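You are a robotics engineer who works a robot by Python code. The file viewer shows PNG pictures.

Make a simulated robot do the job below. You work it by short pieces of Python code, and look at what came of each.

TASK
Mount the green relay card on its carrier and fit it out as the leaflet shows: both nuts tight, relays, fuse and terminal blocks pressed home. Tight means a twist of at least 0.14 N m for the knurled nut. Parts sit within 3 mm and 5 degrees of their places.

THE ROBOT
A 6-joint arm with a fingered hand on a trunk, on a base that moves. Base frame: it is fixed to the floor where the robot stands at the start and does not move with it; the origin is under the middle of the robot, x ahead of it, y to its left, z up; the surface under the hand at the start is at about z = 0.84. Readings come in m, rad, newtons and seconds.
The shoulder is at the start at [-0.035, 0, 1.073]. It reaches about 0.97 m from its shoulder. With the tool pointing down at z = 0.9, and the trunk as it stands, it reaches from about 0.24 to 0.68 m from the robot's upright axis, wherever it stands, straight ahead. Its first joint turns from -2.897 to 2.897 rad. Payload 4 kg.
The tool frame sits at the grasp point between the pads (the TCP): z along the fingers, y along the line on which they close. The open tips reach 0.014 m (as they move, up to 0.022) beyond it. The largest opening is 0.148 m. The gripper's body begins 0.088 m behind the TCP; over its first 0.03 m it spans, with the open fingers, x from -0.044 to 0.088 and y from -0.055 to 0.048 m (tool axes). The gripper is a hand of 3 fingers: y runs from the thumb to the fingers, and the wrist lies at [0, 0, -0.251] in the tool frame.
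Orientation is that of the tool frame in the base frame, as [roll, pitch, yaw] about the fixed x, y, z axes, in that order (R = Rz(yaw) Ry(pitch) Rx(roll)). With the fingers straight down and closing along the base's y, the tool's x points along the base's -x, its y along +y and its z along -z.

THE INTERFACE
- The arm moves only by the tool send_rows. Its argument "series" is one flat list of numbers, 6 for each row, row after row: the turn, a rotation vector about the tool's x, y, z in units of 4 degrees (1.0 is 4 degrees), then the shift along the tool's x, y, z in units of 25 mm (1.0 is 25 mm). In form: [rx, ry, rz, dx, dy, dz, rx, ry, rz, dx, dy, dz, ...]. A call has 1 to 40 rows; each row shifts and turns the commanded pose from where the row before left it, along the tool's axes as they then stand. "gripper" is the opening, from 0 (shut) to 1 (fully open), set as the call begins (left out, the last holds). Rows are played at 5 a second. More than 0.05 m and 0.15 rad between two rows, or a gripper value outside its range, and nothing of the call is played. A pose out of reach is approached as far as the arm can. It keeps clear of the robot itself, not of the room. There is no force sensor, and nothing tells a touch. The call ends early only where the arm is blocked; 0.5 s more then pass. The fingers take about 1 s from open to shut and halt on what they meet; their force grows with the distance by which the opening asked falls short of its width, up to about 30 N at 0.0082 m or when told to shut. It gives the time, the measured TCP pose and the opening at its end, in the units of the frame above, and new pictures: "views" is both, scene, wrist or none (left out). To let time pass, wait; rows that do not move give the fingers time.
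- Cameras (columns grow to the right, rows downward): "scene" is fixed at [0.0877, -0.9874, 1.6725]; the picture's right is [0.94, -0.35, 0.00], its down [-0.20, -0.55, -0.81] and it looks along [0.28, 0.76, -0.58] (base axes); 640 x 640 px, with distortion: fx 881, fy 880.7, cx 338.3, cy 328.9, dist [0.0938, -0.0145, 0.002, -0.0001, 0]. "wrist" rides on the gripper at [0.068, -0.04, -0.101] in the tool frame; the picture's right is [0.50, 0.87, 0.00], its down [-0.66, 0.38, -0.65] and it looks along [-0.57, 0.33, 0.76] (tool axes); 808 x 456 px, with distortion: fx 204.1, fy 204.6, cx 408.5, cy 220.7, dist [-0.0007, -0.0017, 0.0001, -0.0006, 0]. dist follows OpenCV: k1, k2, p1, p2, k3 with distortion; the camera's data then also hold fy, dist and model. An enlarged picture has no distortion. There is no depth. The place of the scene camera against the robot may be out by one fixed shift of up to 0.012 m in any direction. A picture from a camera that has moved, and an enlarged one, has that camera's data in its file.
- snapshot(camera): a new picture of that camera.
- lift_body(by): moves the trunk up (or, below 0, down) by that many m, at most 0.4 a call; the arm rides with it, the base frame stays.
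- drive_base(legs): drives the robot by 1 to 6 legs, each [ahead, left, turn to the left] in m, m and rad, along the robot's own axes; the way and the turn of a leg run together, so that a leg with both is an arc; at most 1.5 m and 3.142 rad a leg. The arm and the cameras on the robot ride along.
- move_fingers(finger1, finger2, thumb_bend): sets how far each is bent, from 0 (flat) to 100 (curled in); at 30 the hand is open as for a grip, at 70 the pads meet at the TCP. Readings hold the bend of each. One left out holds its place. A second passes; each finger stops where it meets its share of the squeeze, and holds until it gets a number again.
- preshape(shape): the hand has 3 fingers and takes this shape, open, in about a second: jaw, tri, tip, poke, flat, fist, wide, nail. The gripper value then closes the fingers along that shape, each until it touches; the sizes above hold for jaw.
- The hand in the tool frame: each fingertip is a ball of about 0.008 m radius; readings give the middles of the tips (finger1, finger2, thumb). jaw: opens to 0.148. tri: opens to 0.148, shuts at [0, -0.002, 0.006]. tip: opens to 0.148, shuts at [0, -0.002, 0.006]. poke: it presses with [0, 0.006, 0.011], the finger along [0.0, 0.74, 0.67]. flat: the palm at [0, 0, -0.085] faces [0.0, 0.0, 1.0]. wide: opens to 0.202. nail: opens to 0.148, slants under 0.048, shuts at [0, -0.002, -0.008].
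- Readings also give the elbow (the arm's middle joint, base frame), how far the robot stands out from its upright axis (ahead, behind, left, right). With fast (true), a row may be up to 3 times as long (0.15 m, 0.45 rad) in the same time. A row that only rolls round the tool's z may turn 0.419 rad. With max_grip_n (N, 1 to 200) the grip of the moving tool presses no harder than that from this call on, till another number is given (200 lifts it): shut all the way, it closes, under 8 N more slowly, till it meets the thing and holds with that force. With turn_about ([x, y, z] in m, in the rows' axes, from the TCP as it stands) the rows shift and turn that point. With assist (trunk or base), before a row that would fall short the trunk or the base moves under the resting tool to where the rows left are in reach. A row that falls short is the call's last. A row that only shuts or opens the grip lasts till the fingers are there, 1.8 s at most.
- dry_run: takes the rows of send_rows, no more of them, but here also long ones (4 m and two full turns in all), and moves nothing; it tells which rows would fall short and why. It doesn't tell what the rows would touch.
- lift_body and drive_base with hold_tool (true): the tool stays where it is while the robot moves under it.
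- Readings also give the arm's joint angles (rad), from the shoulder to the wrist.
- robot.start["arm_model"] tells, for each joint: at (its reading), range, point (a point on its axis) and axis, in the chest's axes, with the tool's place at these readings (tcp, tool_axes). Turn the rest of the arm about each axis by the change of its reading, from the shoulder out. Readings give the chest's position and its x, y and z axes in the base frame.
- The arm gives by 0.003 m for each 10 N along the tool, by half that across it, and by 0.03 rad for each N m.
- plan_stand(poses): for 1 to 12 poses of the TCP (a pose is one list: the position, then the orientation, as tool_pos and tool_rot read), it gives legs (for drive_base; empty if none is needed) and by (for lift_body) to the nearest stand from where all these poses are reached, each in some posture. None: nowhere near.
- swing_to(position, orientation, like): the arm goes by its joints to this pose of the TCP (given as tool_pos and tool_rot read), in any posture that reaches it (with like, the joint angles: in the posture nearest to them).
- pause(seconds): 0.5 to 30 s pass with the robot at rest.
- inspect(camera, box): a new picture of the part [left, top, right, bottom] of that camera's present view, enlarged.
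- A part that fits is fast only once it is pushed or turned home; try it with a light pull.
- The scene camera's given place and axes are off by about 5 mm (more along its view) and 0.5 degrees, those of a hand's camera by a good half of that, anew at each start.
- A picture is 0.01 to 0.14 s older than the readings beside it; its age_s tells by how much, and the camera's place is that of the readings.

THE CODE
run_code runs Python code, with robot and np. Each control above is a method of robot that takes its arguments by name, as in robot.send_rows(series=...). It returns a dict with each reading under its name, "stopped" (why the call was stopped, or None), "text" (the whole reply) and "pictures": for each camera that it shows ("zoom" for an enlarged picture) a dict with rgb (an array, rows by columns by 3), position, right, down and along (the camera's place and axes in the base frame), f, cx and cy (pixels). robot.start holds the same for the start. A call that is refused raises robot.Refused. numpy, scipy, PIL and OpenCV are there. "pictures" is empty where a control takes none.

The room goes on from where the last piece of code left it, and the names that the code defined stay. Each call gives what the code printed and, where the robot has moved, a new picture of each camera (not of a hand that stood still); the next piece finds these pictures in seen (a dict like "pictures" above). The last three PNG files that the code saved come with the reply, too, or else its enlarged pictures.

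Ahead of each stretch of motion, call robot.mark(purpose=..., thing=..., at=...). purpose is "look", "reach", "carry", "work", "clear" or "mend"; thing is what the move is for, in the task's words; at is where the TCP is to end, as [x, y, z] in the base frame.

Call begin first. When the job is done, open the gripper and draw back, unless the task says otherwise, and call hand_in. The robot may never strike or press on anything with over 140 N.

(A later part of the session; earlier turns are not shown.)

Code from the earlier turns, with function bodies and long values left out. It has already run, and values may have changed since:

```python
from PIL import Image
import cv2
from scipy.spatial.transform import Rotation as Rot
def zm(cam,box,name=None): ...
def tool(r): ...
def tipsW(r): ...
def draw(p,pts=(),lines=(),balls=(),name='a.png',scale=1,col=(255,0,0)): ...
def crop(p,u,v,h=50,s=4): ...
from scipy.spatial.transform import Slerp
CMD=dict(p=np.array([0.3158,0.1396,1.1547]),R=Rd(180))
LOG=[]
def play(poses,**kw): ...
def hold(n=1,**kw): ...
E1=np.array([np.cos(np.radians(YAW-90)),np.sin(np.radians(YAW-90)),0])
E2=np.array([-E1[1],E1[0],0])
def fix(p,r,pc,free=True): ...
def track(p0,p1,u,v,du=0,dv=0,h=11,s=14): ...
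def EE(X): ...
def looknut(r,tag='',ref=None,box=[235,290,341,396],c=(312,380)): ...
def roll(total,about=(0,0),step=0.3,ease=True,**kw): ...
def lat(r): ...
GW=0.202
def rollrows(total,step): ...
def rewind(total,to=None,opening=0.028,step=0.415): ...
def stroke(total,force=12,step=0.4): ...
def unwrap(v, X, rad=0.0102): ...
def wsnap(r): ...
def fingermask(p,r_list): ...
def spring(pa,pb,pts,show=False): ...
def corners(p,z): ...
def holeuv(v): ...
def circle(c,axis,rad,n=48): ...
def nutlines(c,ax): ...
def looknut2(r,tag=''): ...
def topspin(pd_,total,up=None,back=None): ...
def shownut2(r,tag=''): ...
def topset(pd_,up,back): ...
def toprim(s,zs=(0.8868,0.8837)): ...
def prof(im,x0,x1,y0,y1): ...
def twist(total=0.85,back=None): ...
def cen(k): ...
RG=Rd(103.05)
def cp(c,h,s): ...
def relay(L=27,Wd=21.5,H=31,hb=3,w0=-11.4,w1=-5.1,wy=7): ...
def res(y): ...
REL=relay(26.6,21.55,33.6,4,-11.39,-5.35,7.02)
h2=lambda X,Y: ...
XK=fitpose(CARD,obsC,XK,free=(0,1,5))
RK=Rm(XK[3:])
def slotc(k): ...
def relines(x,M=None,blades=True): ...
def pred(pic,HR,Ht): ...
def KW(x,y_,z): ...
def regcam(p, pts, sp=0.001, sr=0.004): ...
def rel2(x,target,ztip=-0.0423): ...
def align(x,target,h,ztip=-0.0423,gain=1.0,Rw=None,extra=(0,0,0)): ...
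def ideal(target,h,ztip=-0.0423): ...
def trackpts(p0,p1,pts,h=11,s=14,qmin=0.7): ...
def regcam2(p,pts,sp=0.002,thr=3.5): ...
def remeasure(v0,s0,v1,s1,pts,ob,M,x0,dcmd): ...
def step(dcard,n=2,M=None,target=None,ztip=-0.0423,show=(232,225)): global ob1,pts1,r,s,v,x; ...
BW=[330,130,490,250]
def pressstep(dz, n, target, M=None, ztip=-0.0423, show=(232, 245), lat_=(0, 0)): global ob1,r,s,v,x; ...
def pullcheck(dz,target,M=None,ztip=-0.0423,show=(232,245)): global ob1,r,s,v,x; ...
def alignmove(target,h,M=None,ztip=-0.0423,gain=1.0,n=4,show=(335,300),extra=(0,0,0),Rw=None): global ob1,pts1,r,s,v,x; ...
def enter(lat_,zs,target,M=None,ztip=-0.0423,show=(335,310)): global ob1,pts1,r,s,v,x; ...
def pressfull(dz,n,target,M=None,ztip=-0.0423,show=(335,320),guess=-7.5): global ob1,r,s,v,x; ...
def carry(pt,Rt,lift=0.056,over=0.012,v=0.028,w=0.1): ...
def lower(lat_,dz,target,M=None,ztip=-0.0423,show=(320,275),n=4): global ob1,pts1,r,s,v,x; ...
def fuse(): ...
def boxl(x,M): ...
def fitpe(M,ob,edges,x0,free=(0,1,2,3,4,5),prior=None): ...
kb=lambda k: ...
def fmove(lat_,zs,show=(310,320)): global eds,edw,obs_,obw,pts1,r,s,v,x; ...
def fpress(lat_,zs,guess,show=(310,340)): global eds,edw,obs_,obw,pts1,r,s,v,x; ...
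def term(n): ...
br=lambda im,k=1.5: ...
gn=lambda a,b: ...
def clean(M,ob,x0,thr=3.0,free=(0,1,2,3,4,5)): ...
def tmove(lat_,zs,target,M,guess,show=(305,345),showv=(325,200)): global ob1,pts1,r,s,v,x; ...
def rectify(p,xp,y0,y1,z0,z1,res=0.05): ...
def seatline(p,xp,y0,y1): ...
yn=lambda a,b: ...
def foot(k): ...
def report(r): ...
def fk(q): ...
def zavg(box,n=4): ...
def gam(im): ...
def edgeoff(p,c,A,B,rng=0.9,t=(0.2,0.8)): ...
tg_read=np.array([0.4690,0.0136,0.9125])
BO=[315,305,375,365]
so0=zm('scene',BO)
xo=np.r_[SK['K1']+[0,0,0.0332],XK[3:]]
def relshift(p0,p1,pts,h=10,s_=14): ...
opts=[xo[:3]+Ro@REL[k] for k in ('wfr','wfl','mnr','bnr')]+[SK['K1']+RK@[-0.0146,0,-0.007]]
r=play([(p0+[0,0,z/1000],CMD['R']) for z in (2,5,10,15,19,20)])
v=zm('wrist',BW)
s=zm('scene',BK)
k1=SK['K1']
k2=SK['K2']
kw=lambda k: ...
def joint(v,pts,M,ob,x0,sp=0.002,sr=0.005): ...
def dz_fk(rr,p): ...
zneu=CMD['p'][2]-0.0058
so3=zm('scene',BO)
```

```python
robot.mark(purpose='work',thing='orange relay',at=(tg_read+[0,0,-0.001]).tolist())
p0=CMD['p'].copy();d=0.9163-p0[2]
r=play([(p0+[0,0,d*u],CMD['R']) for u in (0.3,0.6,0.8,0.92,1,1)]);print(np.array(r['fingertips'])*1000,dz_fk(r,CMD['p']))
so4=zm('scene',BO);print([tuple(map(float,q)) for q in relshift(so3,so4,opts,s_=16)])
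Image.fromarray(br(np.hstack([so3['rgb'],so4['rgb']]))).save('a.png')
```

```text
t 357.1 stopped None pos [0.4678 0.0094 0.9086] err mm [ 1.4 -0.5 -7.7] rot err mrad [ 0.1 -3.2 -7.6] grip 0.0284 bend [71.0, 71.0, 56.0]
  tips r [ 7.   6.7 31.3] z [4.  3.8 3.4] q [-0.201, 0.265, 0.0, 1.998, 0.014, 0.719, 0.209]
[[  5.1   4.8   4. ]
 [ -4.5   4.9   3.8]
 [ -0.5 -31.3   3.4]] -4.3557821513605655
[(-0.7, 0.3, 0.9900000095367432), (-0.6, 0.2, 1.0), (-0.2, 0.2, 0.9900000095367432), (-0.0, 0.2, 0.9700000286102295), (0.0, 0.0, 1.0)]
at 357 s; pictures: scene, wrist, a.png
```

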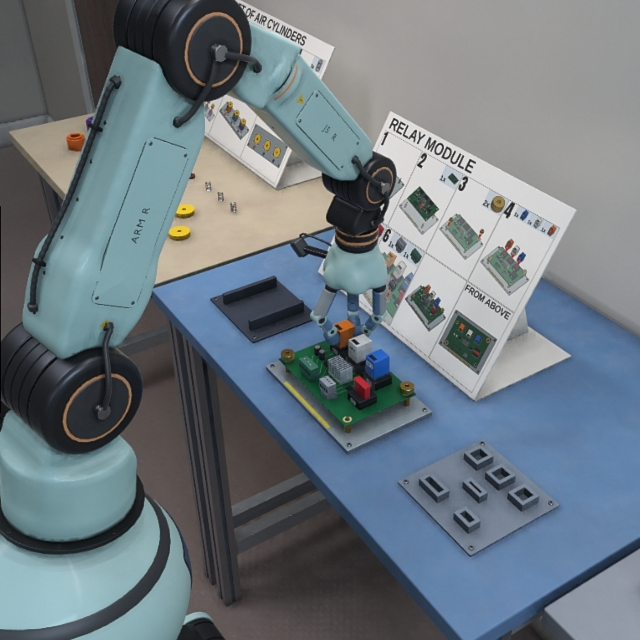

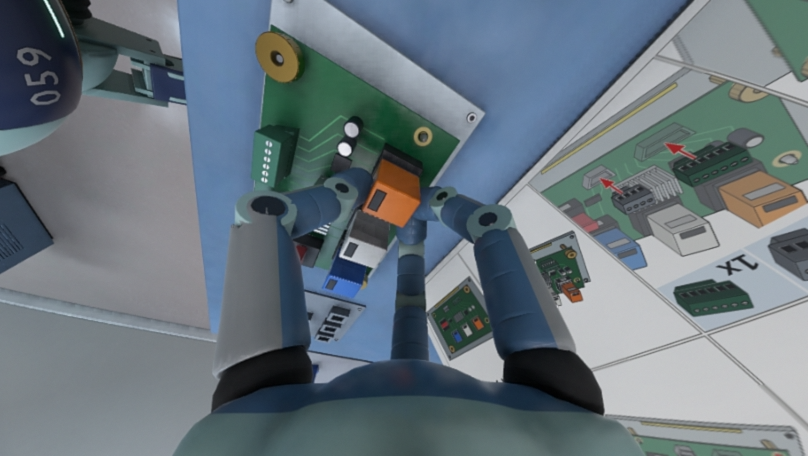

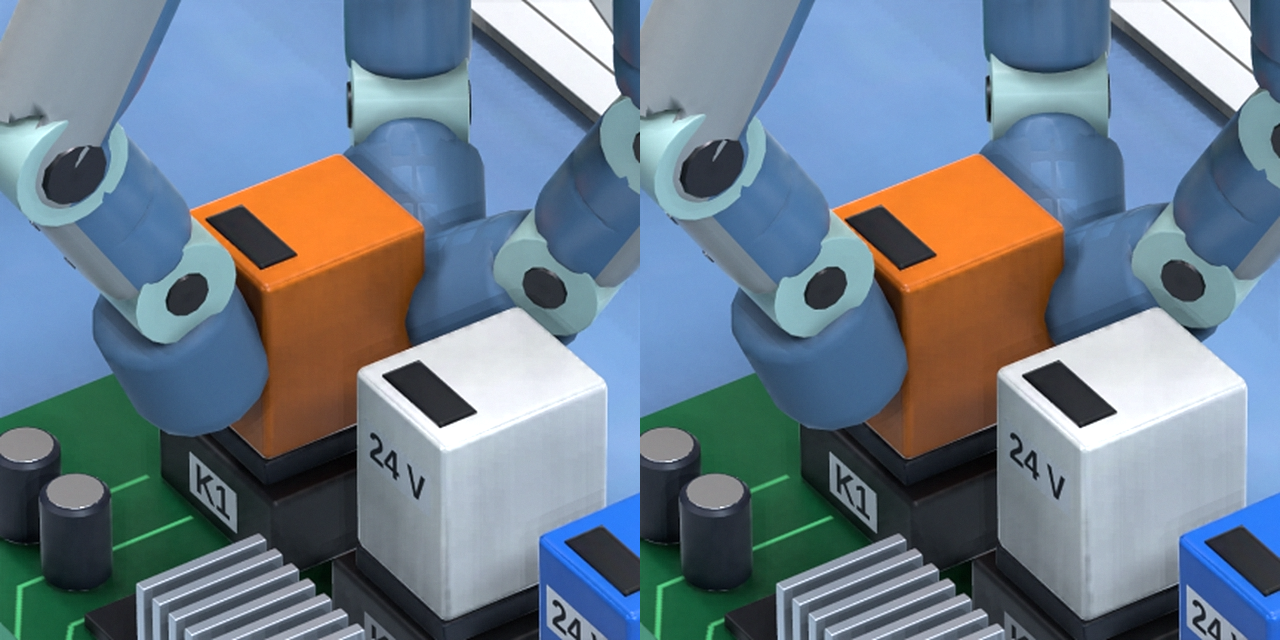

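```python
robot.mark(purpose='clear',thing='orange relay',at=(tg_read+[0,0,0.02]).tolist())
r=report(robot.move_fingers(finger1=65,finger2=65,thumb_bend=51));print(np.array(r['fingertips'])*1000)
so5=zm('scene',BO);print([tuple(map(float,q)) for q in relshift(so3,so5,opts,s_=16)])
tw=np.array([0.4767,-0.03185,0.9165]);tw_read=tw+[0.0015,-0.0005,-0.0045]
robot.mark(purpose='reach',thing='white relay',at=tw_read.tolist())
p0=CMD['p'].copy();R0=CMD['R'].copy()
sl=Slerp([0,1],Rot.from_matrix([R0,RG]))
ps=[(p0+[0,0,0.004],R0),(p0+[0,0,0.013],R0),(p0+[0,0,0.023],R0)]
a,b=p0+[0,0,0.027],tw+[0,0,0.027]
ps+=[(a+(b-a)*u+[0,0,0.002*np.sin(np.pi*u)],sl(u).as_matrix()) for u in (0.12,0.5,0.88)]
ps+=[(tw+[0,0,z],RG) for z in (0.023,0.015,0.008,0.003,0)]
BWh=[330,320,390,380];sw0=zm('scene',BWh)
r=play(ps);print(np.array(r['fingertips'])*1000,dz_fk(r,CMD['p']))
xw=np.r_[k2+[0,0,0.0332],XK[3:]];wpts=[xw[:3]+RK@REL[k] for k in ('wfr','wfl','mnr','wnr')]+[k2+RK@[-0.0146,-0.0146,-0.0145]]
sw1=zm('scene',BWh);print([tuple(map(float,q)) for q in relshift(sw0,sw1,wpts,s_=10)])
v=zm('wrist',BW);fix(v,r,CMD['p'],free=False)
Image.fromarray(br(sw1['rgb'],1.2)).save('a.png');Image.fromarray(br(cv2.resize(v['rgb'],None,fx=2,fy=2,interpolation=cv2.INTER_CUBIC),1.1)).save('b.png')
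```

```text
t 358.3 stopped None pos [0.4684 0.0092 0.9106] err mm [ 2.  -0.7 -5.7] rot err mrad [-1.3 -1.4 -3.5] grip 0.0387 bend [65.0, 65.0, 51.0]
  tips r [17.9 17.7 43.1] z [5.8 5.8 6.1] q [-0.199, 0.264, 0.0, 1.997, 0.014, 0.726, 0.208]
[[ 14.9  10.    5.8]
 [-14.9   9.5   5.8]
 [ -0.1 -43.1   6.1]]
[(-8.9, 0.3, 0.9900000095367432), (-8.6, 0.7, 1.0), (-2.0, -0.2, 0.9800000190734863), (-1.3, -0.7, 0.8899999856948853), (0.1, -0.5, 0.9800000190734863)]
t 360.7 stopped None pos [ 0.4788 -0.0321  0.9119] err mm [ 2.1 -0.2 -4.6] rot err mrad [-4.4  5.8 -2.6] grip 0.0387 bend [65.0, 65.0, 51.0]
  tips r [17.9 17.7 43.1] z [5.8 5.8 6.1] q [-0.127, 0.244, 0.0, 2.025, -0.037, 0.71, 0.161]
[[ 14.9  10.    5.8]
 [-14.9   9.5   5.8]
 [ -0.1 -43.1   6.1]] -3.2243739043023023
[(-0.0, 0.0, 1.0), (0.1, -0.0, 1.0), (0.1, 0.1, 1.0), (0.1, -0.2, 0.9900000095367432), (-0.0, -0.1, 0.949999988079071)]
at 361 s; pictures: scene, wrist, a.png, b.png
```

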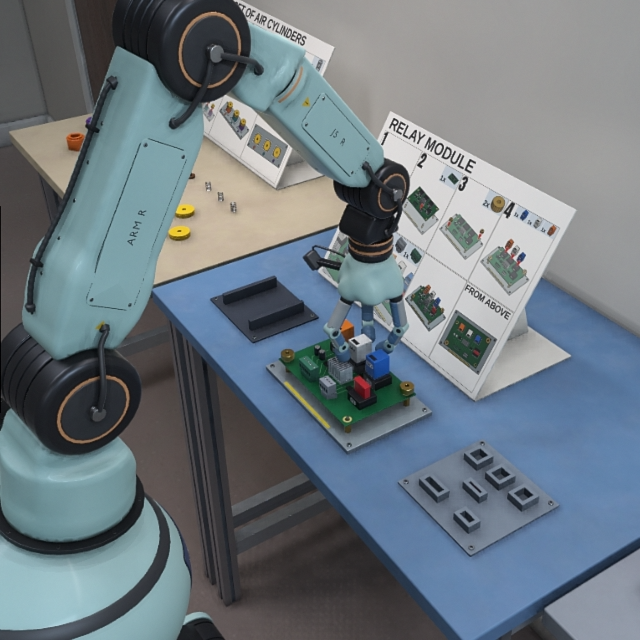

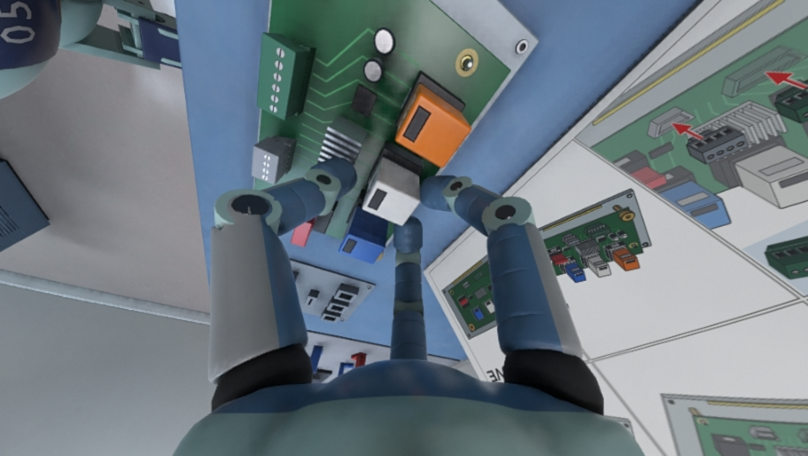

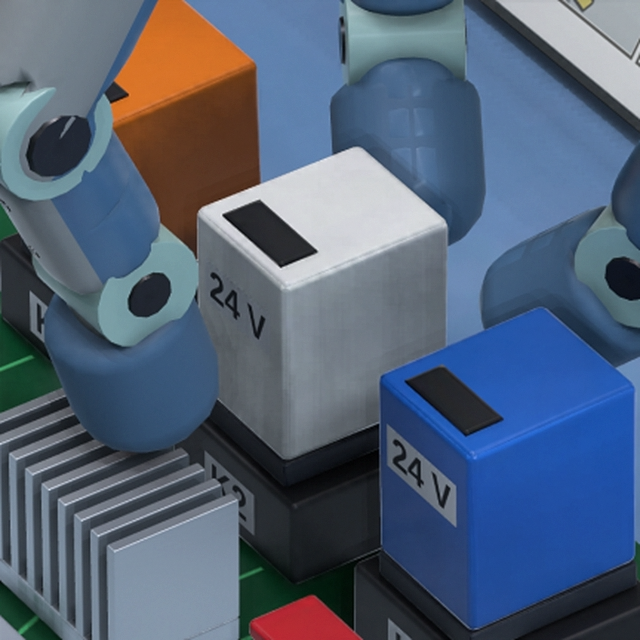

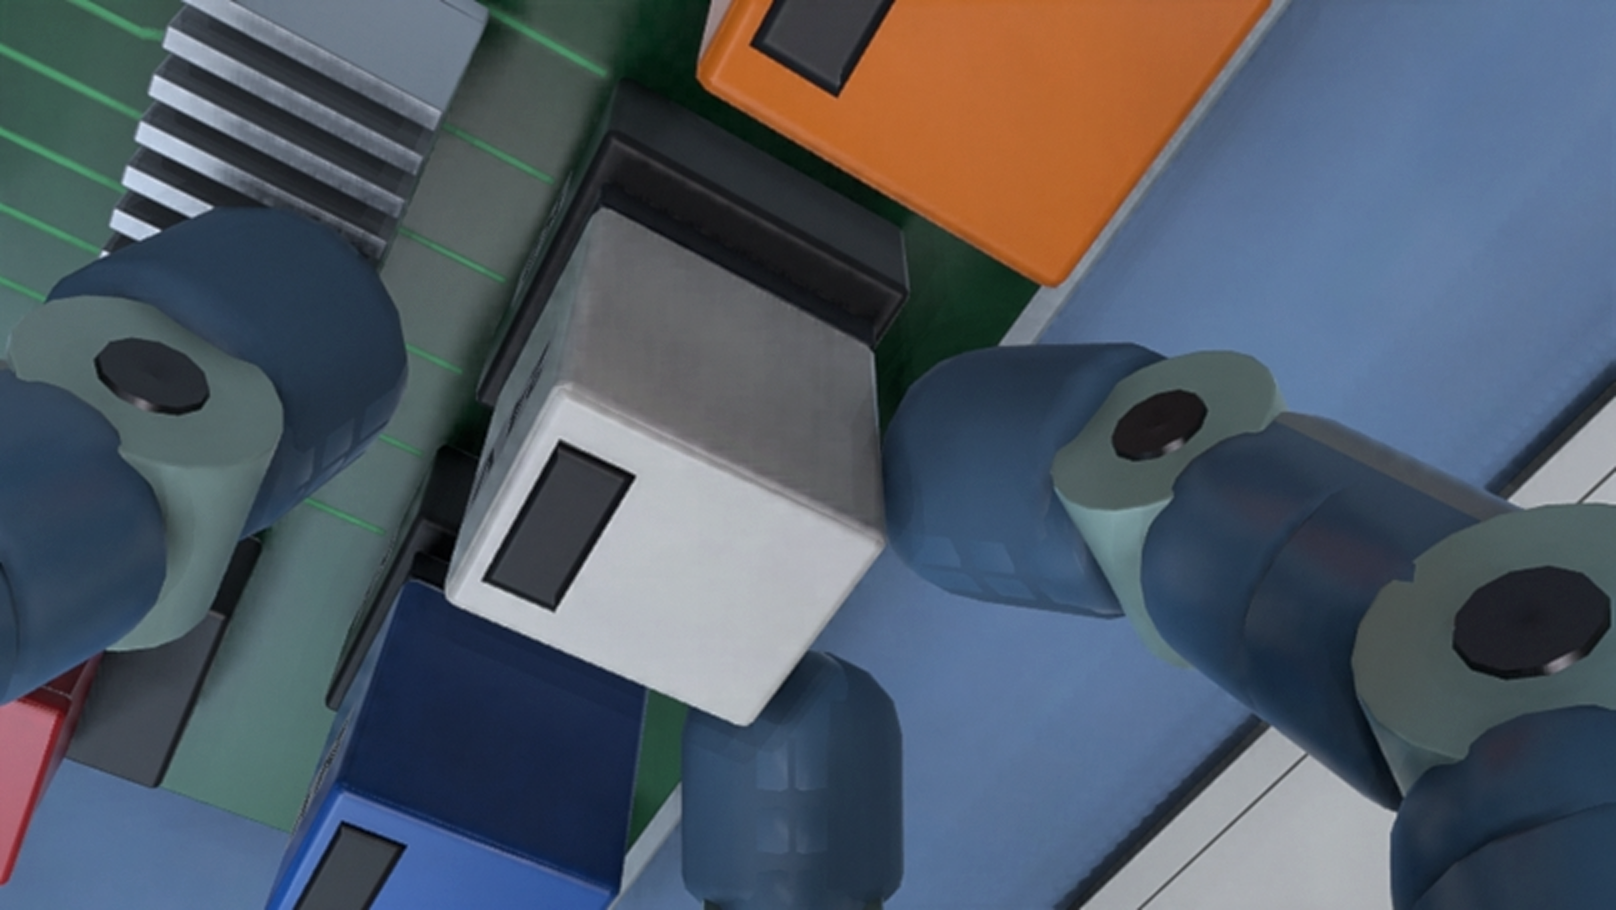

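```python
so6=zm('scene',BO)
op2=[xo[:3]+RK@REL[k] for k in ('fr','fl','nr')]
for nm,q in (('pressed',so3),('pulled',so4),('released',so5),('now',so6)):
    print(nm,[tuple(map(float,z)) for z in relshift(so0,q,op2,h=8,s_=16)])
Image.fromarray(br(np.hstack([so0['rgb'],so6['rgb']]),1.3)).save('a.png')
vo=zm('wrist',[380,60,520,180]);Image.fromarray(br(cv2.resize(vo['rgb'],None,fx=2,fy=2,interpolation=cv2.INTER_CUBIC),1.5)).save('b.png')
```

```text
pressed [(1.4, 7.6, 0.6600000262260437), (16.0, 14.4, 0.6399999856948853), (-2.2, 0.3, 0.9599999785423279)]
pulled [(4.0, 7.6, 0.6700000166893005), (16.0, 14.9, 0.6499999761581421), (-13.9, -10.1, 0.949999988079071)]
released [(13.1, 11.6, 0.7400000095367432), (-6.8, -0.2, 0.8799999952316284), (-11.1, 1.4, 0.9900000095367432)]
now [(-8.1, -2.0, 0.9300000071525574), (-6.1, -1.0, 0.7200000286102295), (-14.0, -6.1, 0.7400000095367432)]
at 361 s; pictures: a.png, b.png
```

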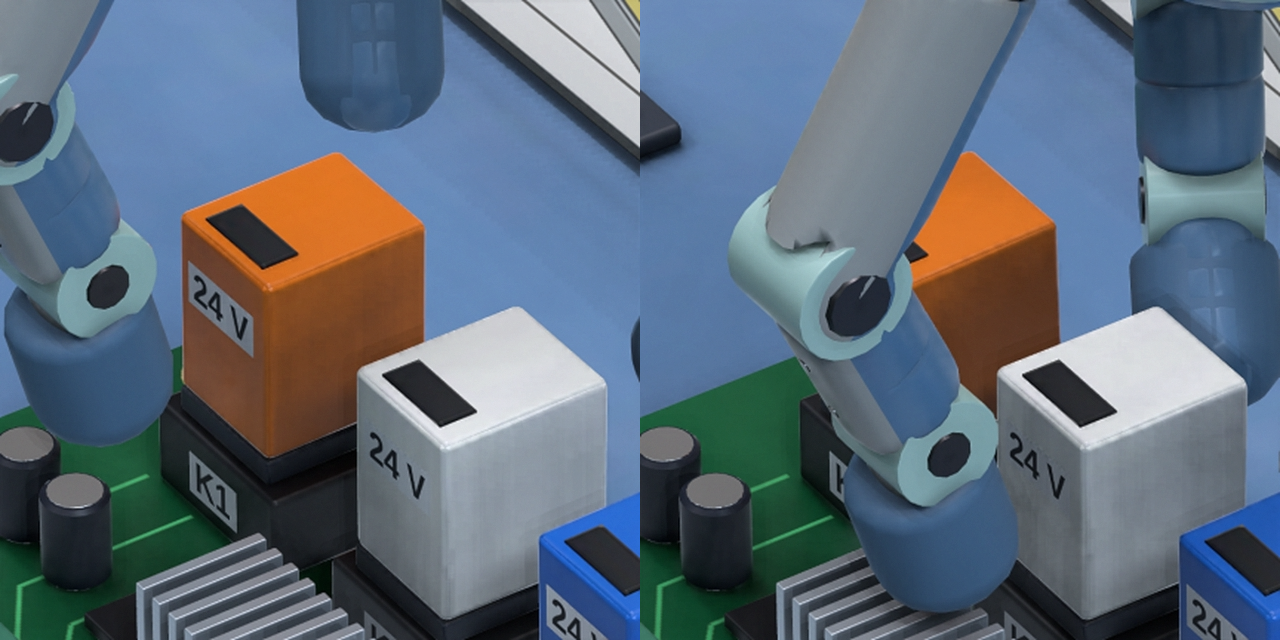

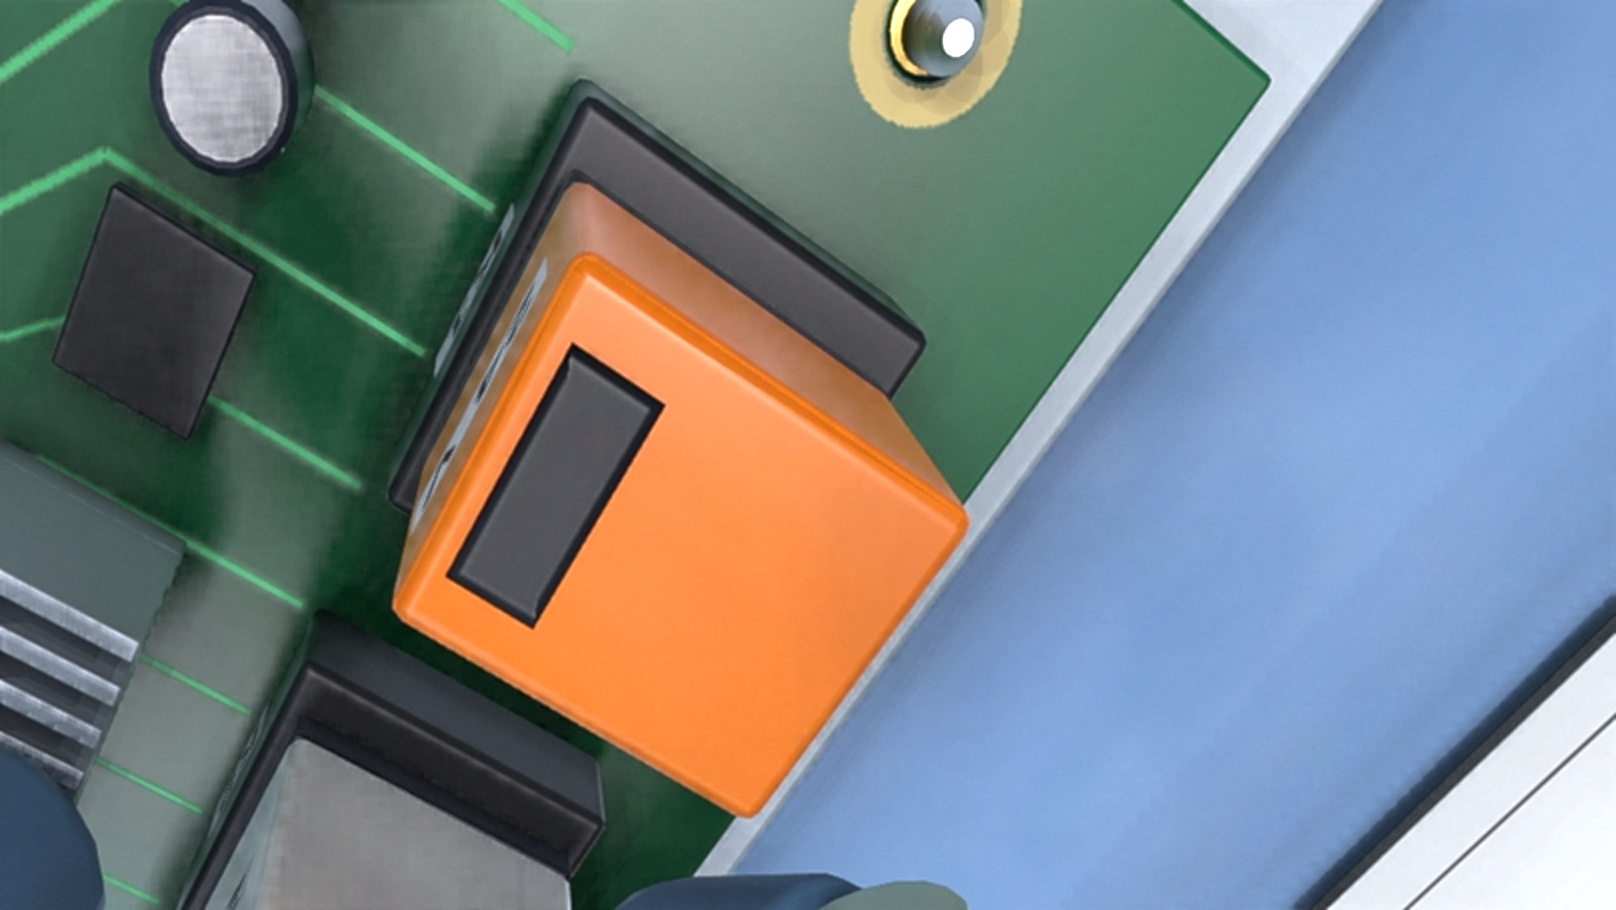

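```python
robot.mark(purpose='work',thing='white relay',at=tw_read.tolist())
r=hold(1,gripper=0.0,max_grip_n=8);r=hold(2);print(np.array(r['fingertips'])*1000,dz_fk(r,CMD['p']))
fl_=lambda L:[tuple(map(float,np.round(q,2))) for q in L]
sw2=zm('scene',BWh);print(fl_(relshift(sw0,sw2,wpts,s_=14)))
v=zm('wrist',BW);fix(v,r,CMD['p'],free=False)
Image.fromarray(br(sw2['rgb'],1.2)).save('a.png');Image.fromarray(br(v['rgb'],1.1)).save('b.png')
```

```text
t 361.4 stopped None pos [ 0.4792 -0.0318  0.9124] err mm [ 2.5  0.1 -4.1] rot err mrad [-4.   3.8 -2.6] grip 0.0302 bend [68.0, 68.0, 55.0]
  tips r [12.1 11.7 35.7] z [6.8 6.4 7.3] q [-0.127, 0.243, 0.0, 2.025, -0.037, 0.71, 0.161]
t 362.2 stopped None pos [ 0.4782 -0.0314  0.9108] err mm [ 1.5  0.5 -5.7] rot err mrad [-4.   3.8 -2.6] grip 0.027 bend [70.0, 70.0, 56.0]
  tips r [ 7.3  8.5 32.7] z [5.1 5.2 5.3] q [-0.127, 0.244, 0.0, 2.025, -0.037, 0.709, 0.161]
[[  5.6   4.7   5.1]
 [ -7.    4.9   5.2]
 [  0.2 -32.7   5.3]] -3.2245759608219293
[(-1.4, 0.9, 0.99), (-1.2, 1.0, 1.0), (-0.1, 0.8, 0.99), (-1.2, 0.8, 0.98), (0.1, 0.5, 0.9)]
at 362 s; pictures: scene, wrist, a.png, b.png
```

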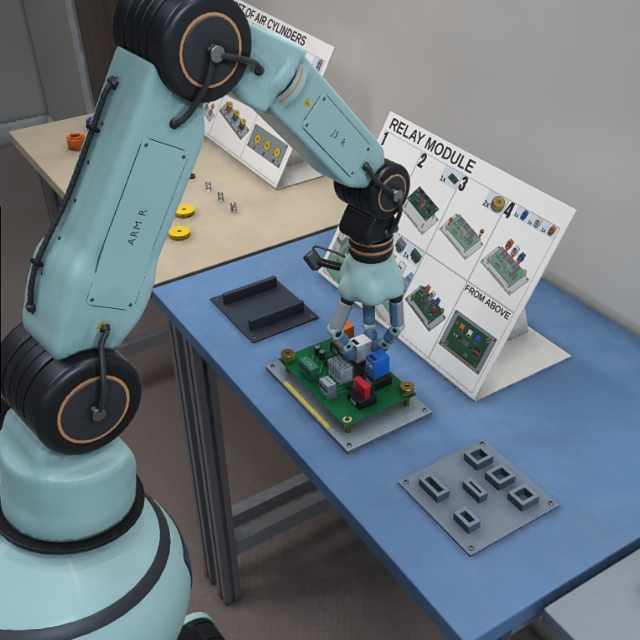

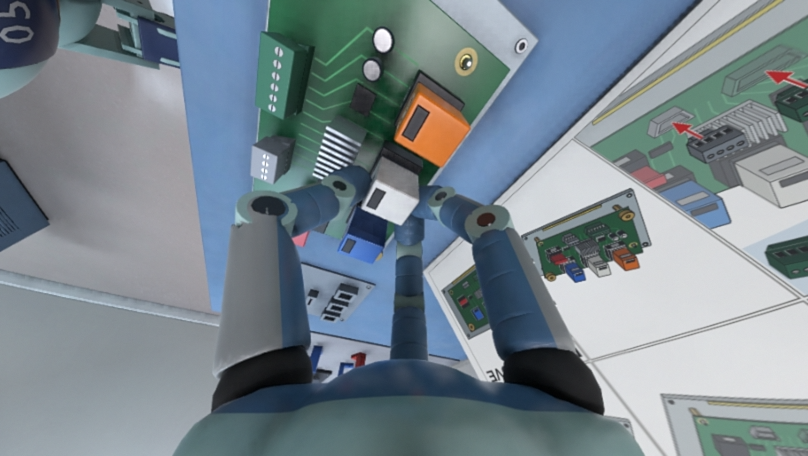

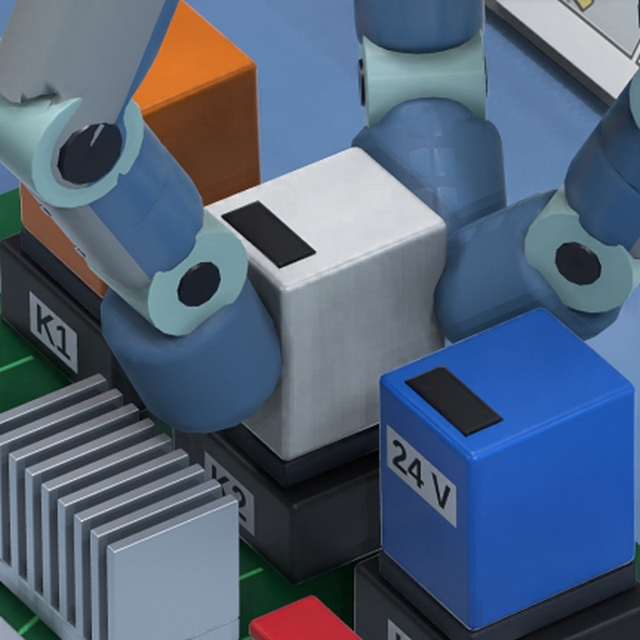

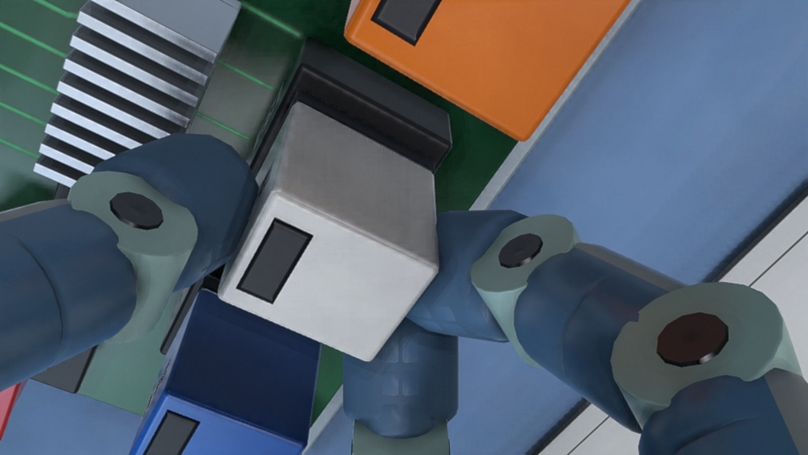

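```python
zw0=CMD['p'][2]
def pullby(d,ref,pts_,box,n=2):
    global r,v
    p0=CMD['p'].copy();v0=v
    r=play([(p0+[0,0,d/1000*min(1,(i+1)/n)],CMD['R']) for i in range(n+1)])
    q=zm('scene',box);v=zm('wrist',BW);fix(v,r,CMD['p'],free=False)
    print('fk',round(dz_fk(r,CMD['p']),2),'tips',np.array(r['fingertips'])*1000);print('part',fl_(relshift(ref,q,pts_,s_=24)))
    Image.fromarray(br(q['rgb'],1.2)).save('a.png');return q,v0
def handrise(v0,v1,uv):
    a,b,q=track(v0,v1,*uv,0,0,h=10,s=16);return round(a-uv[0],1),round(b-uv[1],1),round(float(q),2)
vw0=v
sw3,_=pullby(2.5,sw2,wpts,BWh)
print('socket in wrist',handrise(vw0,v,(450,140)),'relay in wrist',handrise(vw0,v,(312,236)))
```

```text
t 363.2 stopped None pos [ 0.4789 -0.0313  0.9121] err mm [ 2.2  0.6 -6.9] rot err mrad [-4.  -0.3 -2.6] grip 0.0271 bend [70.0, 70.0, 56.0]
  tips r [ 8.   8.5 33.6] z [5.1 5.2 6.5] q [-0.127, 0.243, 0.0, 2.025, -0.037, 0.71, 0.161]
fk -5.29 tips [[  5.9   5.4   5.1]
 [ -7.    4.9   5.2]
 [  0.6 -33.6   6.5]]
part [(-3.7, -1.2, 1.0), (-4.1, -0.6, 0.99), (-0.9, -0.9, 0.99), (-3.7, -0.9, 1.0), (-0.1, -0.0, 0.98)]
socket in wrist (np.float64(-1.8), np.float64(-2.4), 0.95) relay in wrist (np.float64(-3.1), np.float64(-5.4), 0.99)
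at 363 s; pictures: scene, wrist, a.png
```

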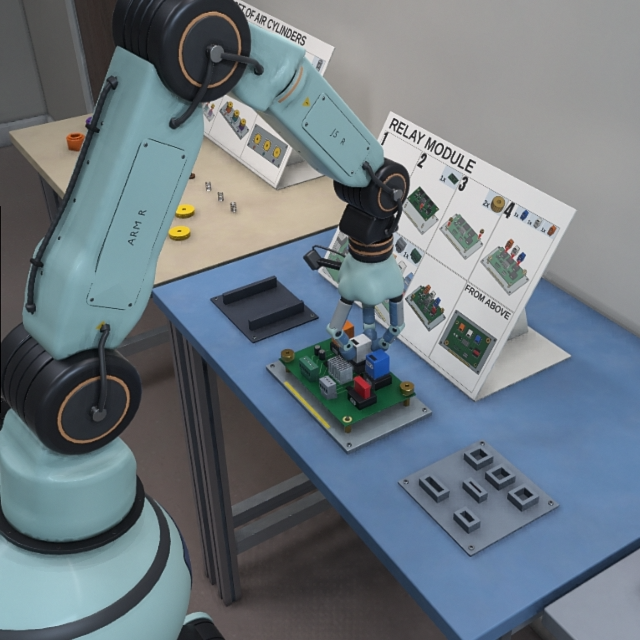

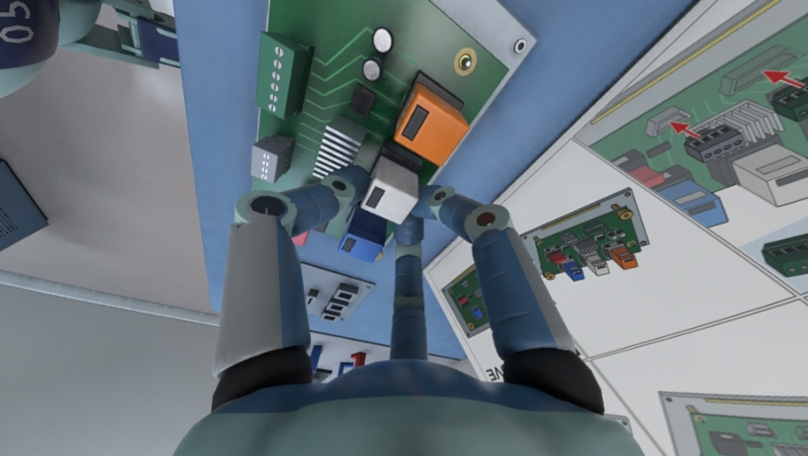

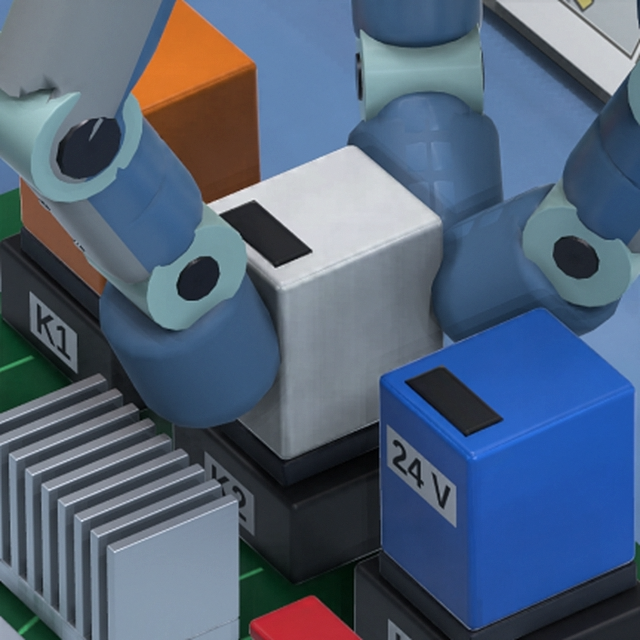

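```python
r=hold(1,max_grip_n=20)
q=zm('scene',BWh);print('part',fl_(relshift(sw0,q,wpts,s_=24)),dz_fk(r,CMD['p']))
sw4,_=pullby(1.3,sw0,wpts,BWh)
print('socket in wrist',handrise(vw0,v,(450,140)),'relay in wrist',handrise(vw0,v,(312,236)))
```

```text
t 363.9 stopped None pos [ 0.4791 -0.0313  0.9121] err mm [ 2.4  0.6 -6.9] rot err mrad [-4.  -0.3 -2.6] grip 0.0262 bend [71.0, 71.0, 56.0]
  tips r [ 6.2  6.9 33.9] z [5.9 4.6 6.3] q [-0.127, 0.243, 0.0, 2.025, -0.037, 0.709, 0.161]
part [(-7.5, 0.9, 0.99), (-7.4, 1.3, 0.99), (-1.9, 0.2, 0.98), (-7.5, 1.1, 0.96), (0.0, 0.5, 0.9)] -5.287416538149903
t 364.9 stopped None pos [ 0.4798 -0.0302  0.9134] err mm [ 3.1  1.7 -6.9] rot err mrad [-3.8 -1.5 -2.6] grip 0.0263 bend [71.0, 71.0, 56.0]
  tips r [ 6.2  6.6 33.9] z [5.9 4.7 6.3] q [-0.127, 0.241, 0.0, 2.025, -0.038, 0.709, 0.162]
fk -5.71 tips [[  5.3   3.2   5.9]
 [ -6.1   2.4   4.7]
 [  0.2 -33.9   6.3]]
part [(-11.2, -1.8, 0.99), (-10.8, -0.6, 0.99), (-2.7, -1.7, 0.97), (-10.9, -1.3, 0.96), (-0.1, 0.1, 0.91)]
socket in wrist (np.float64(-4.2), np.float64(-3.2), 0.95) relay in wrist (np.float64(-6.8), np.float64(-9.6), 0.99)
at 365 s; pictures: scene, wrist, a.png
```

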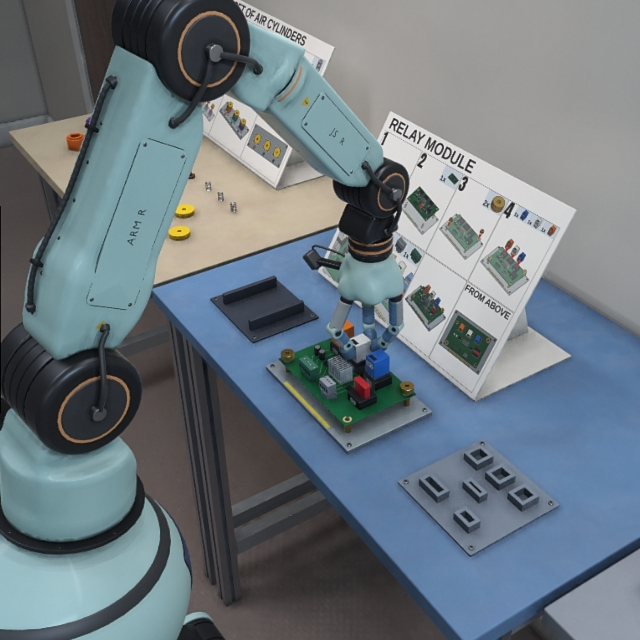

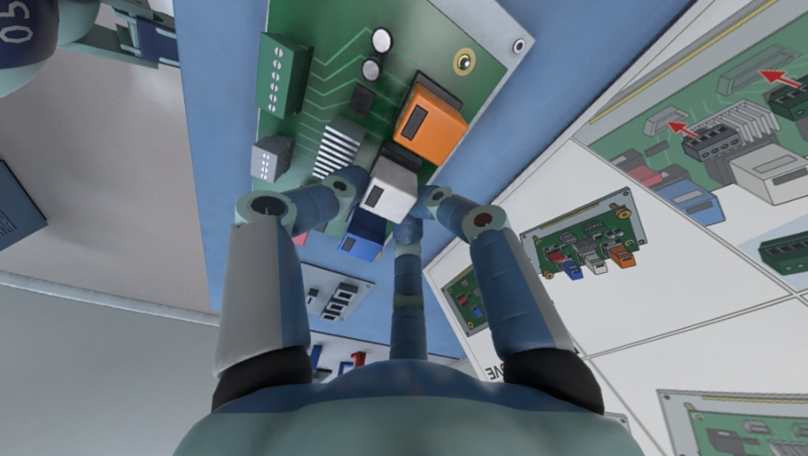

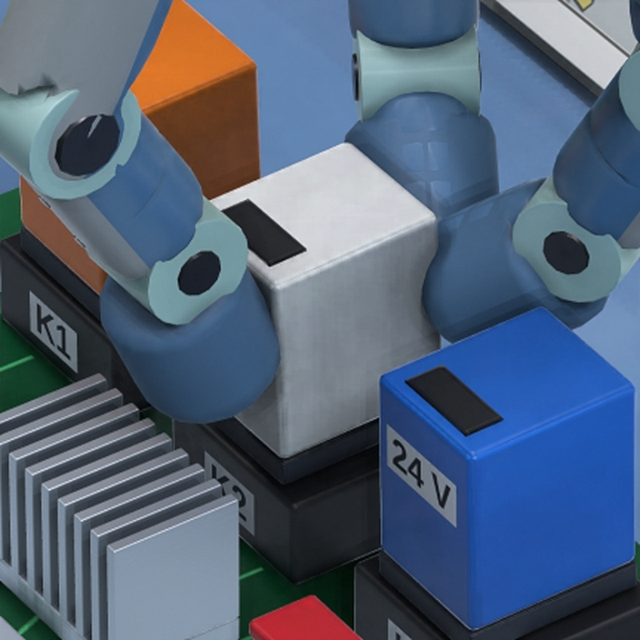

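```python
robot.mark(purpose='clear',thing='white relay',at=(tw_read+[0,0,0.03]).tolist())
p0=CMD['p'].copy()
cW=tw-0.0139*E1;cW[2]=0.947
r=play([(p0+[0,0,-0.002],RG),(p0+[0,0,-0.002],RG),(p0+[0,0,0.004],RG),(p0+[0,0,0.014],RG),(np.r_[(0.75*p0+0.25*cW)[:2],0.944],RG)],gripper=0.066/GW,max_grip_n=200)
robot.mark(purpose='reach',thing='white relay',at=(cW+[0.002,0,-0.005]).tolist())
r=play([(np.r_[(0.3*p0+0.7*cW)[:2],0.948],RG),(cW+[0,0,0.001],RG),(cW,RG),(cW-[0,0,0.002],RG),(cW-[0,0,0.003],RG)],gripper=0.0)
print(np.array(r['fingertips'])*1000,dz_fk(r,CMD['p']))
sw5=zm('scene',BWh);print('part',fl_(relshift(sw0,sw5,wpts,s_=24)))
v=zm('wrist',BW);fix(v,r,CMD['p'],free=False)
R_,o_=tool(r);print('relay top in tool mm',(R_.T@(xw[:3]-o_)*1000).round(1))
draw(sw5,lines=relines(xw),balls=[(t,0.008) for t in tipsW(r)],name='a.png');draw(v,lines=relines(xw),name='b.png',scale=2)
```

```text
t 366.3 stopped None pos [ 0.4747 -0.0322  0.9388] err mm [ 1.4  0.4 -5.2] rot err mrad [-4.5  1.6 -2.6] grip 0.0676 bend [52.0, 52.0, 52.0]
  tips r [41.3 41.4 42.5] z [6.  5.9 6.4] q [-0.133, 0.187, 0.0, 2.014, -0.035, 0.777, 0.162]
t 367.7 stopped None pos [ 0.4644 -0.0346  0.94  ] err mm [ 1.2  0.4 -4. ] rot err mrad [-4.5  1.6 -2.6] grip 0.0309 bend [61.0, 63.0, 61.0]
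  tips r [24.  20.4 24.2] z [7.  6.7 6. ] q [-0.134, 0.162, 0.0, 2.051, -0.037, 0.764, 0.166]
[[ 20.8  12.    7. ]
 [-17.5  10.4   6.7]
 [  0.  -24.2   6. ]] -2.1713945761676623
part [(-8.7, -2.3, 0.99), (-2.6, 2.7, 0.82), (-2.0, -2.4, 0.98), (-9.0, -1.6, 0.99), (-0.0, -0.0, 0.99)]
relay top in tool mm [ 3.9  1.5 21.7]
at 368 s; pictures: scene, wrist, a.png, b.png
```

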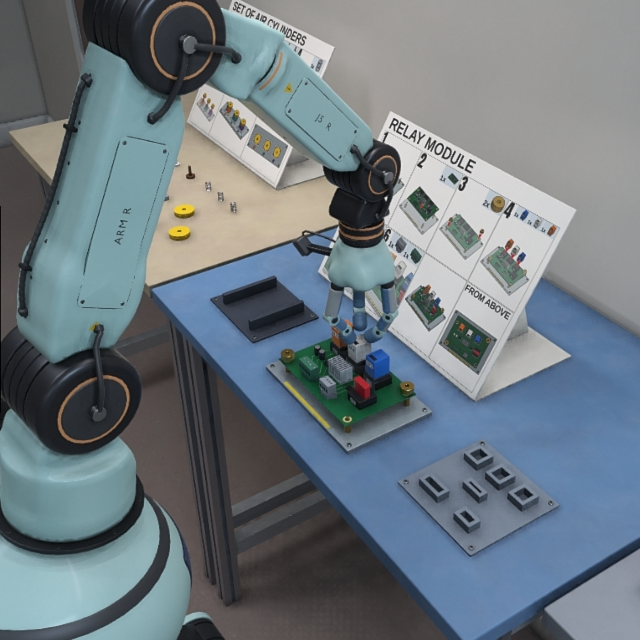

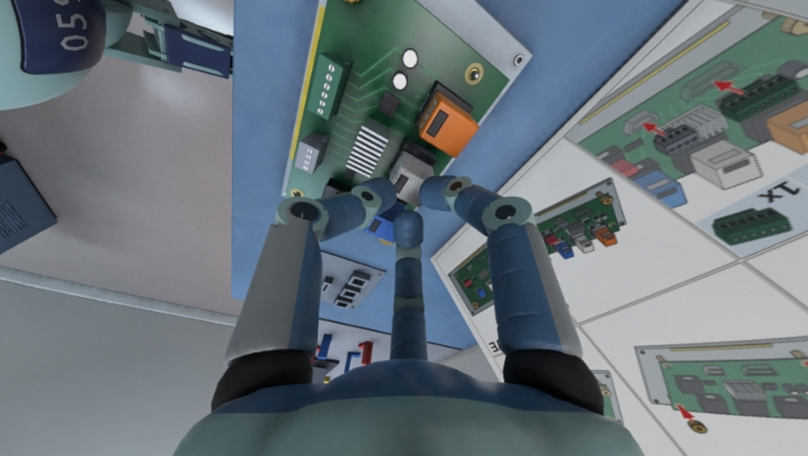

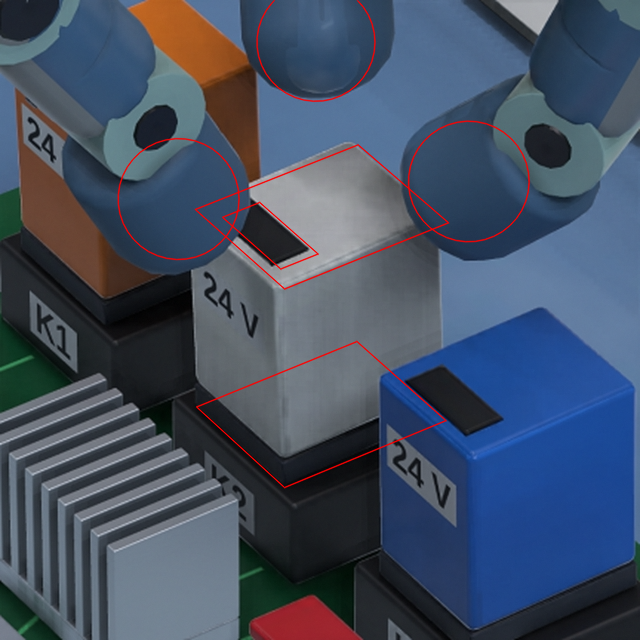

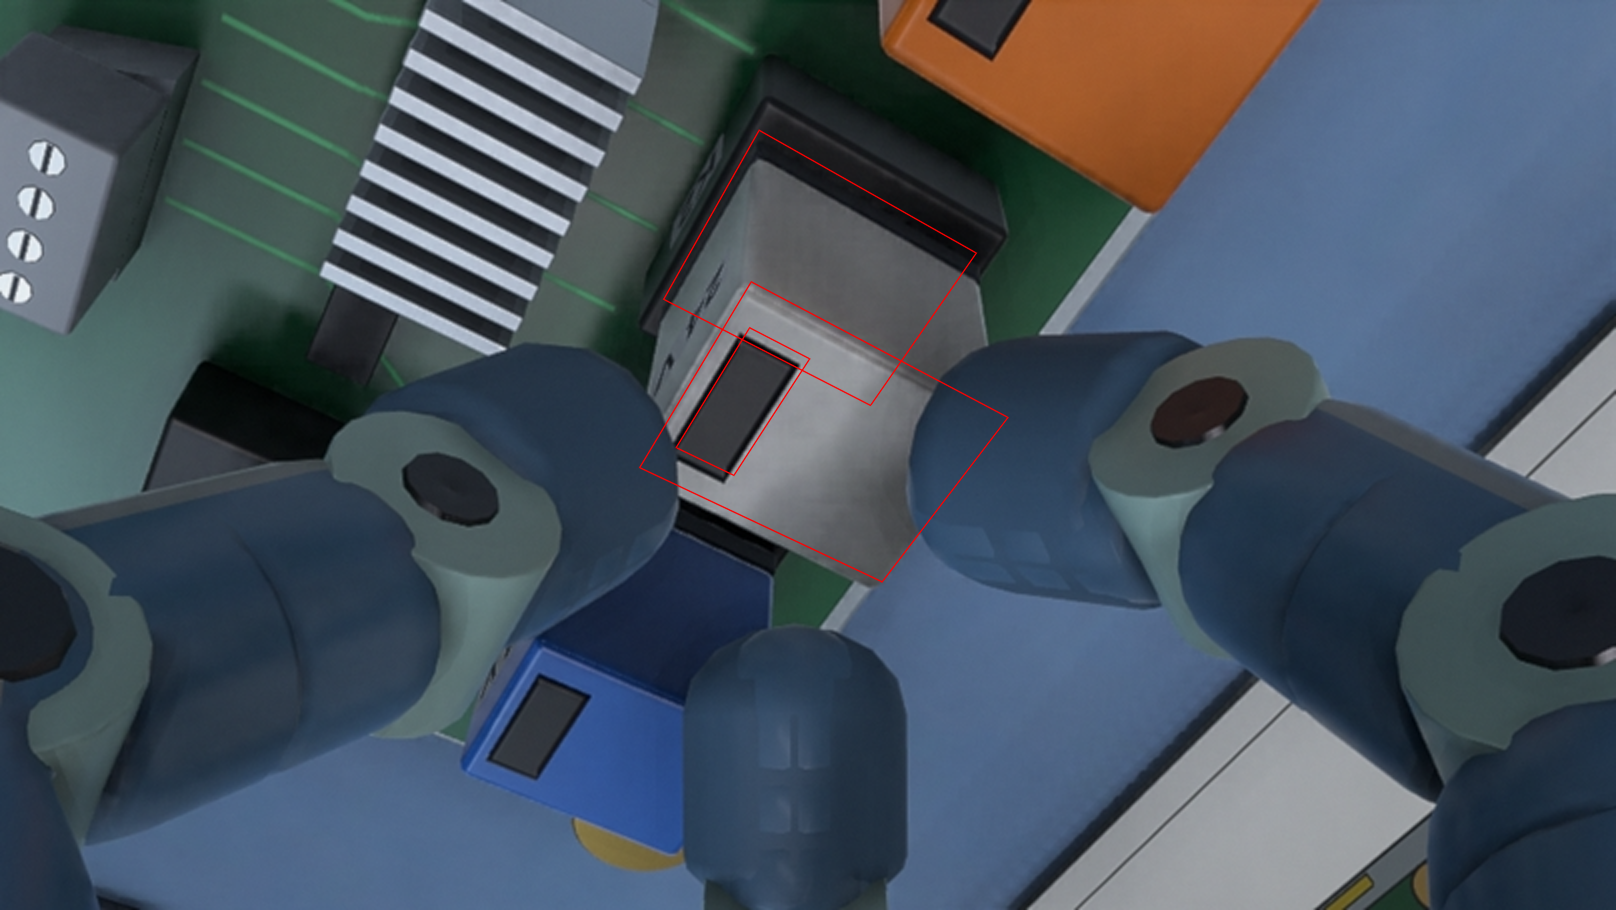

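```python
cW=CMD['p']+0.0033*E2+0.001*E1
r=play([(0.5*(CMD['p']+cW),RG),(cW,RG),(cW-[0,0,0.002],RG),(cW-[0,0,0.003],RG)],gripper=0.0)
print(r['text'])
print(np.array(r['fingertips'])*1000,dz_fk(r,CMD['p']))
sw5=zm('scene',BWh)
R_,o_=tool(r);print('relay top in tool mm',(R_.T@(xw[:3]-o_)*1000).round(1))
draw(sw5,lines=relines(xw),balls=[(t,0.008) for t in tipsW(r)],name='a.png')
```

```text
t 369.7 stopped None pos [ 0.4637 -0.0314  0.9377] err mm [ 0.3  0.1 -3.3] rot err mrad [-4.5  1.6 -2.6] grip 0.0001 bend [71.0, 71.0, 70.0]
  tips r [6.7 5.8 5. ] z [5.3 6.1 4.6] q [-0.141, 0.169, 0.0, 2.051, -0.038, 0.759, 0.175]
time: 369.7
tool_pos: [0.4637, -0.0314, 0.9377]
tool_rot: [-3.139, 0.004, 1.796]
grip_width: 0.0001
shape: wide
bend: [71.0, 71.0, 70.0]
fingertips: [[0.0062, 0.0025, 0.0053], [-0.0044, 0.0038, 0.0061], [0.0, -0.005, 0.0046]]
joint angles: [-0.141, 0.169, 0.0, 2.051, -0.038, 0.759, 0.175]
elbow: [0.2161, -0.1348, 1.4095]
joints allow a turn about the tool's z of: [2.793, -3.142]
trunk travel left (down, up): [-0.225, 0.092]
robot x, y, heading: [0.104, -0.1772, 0.233]
stands out: [0.438, 0.302, 0.355, 0.26]
chest position: [0.0388, -0.1889, 1.0773]
chest axes: [[0.9593, 0.2265, -0.1686], [-0.2298, 0.9732, 0.0], [0.1641, 0.0388, 0.9857]]
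[[ 6.2  2.5  5.3]
 [-4.4  3.8  6.1]
 [ 0.  -5.   4.6]] -2.069281479410434
relay top in tool mm [ 0.6  1.4 19.4]
at 370 s; pictures: scene, wrist, a.png
```

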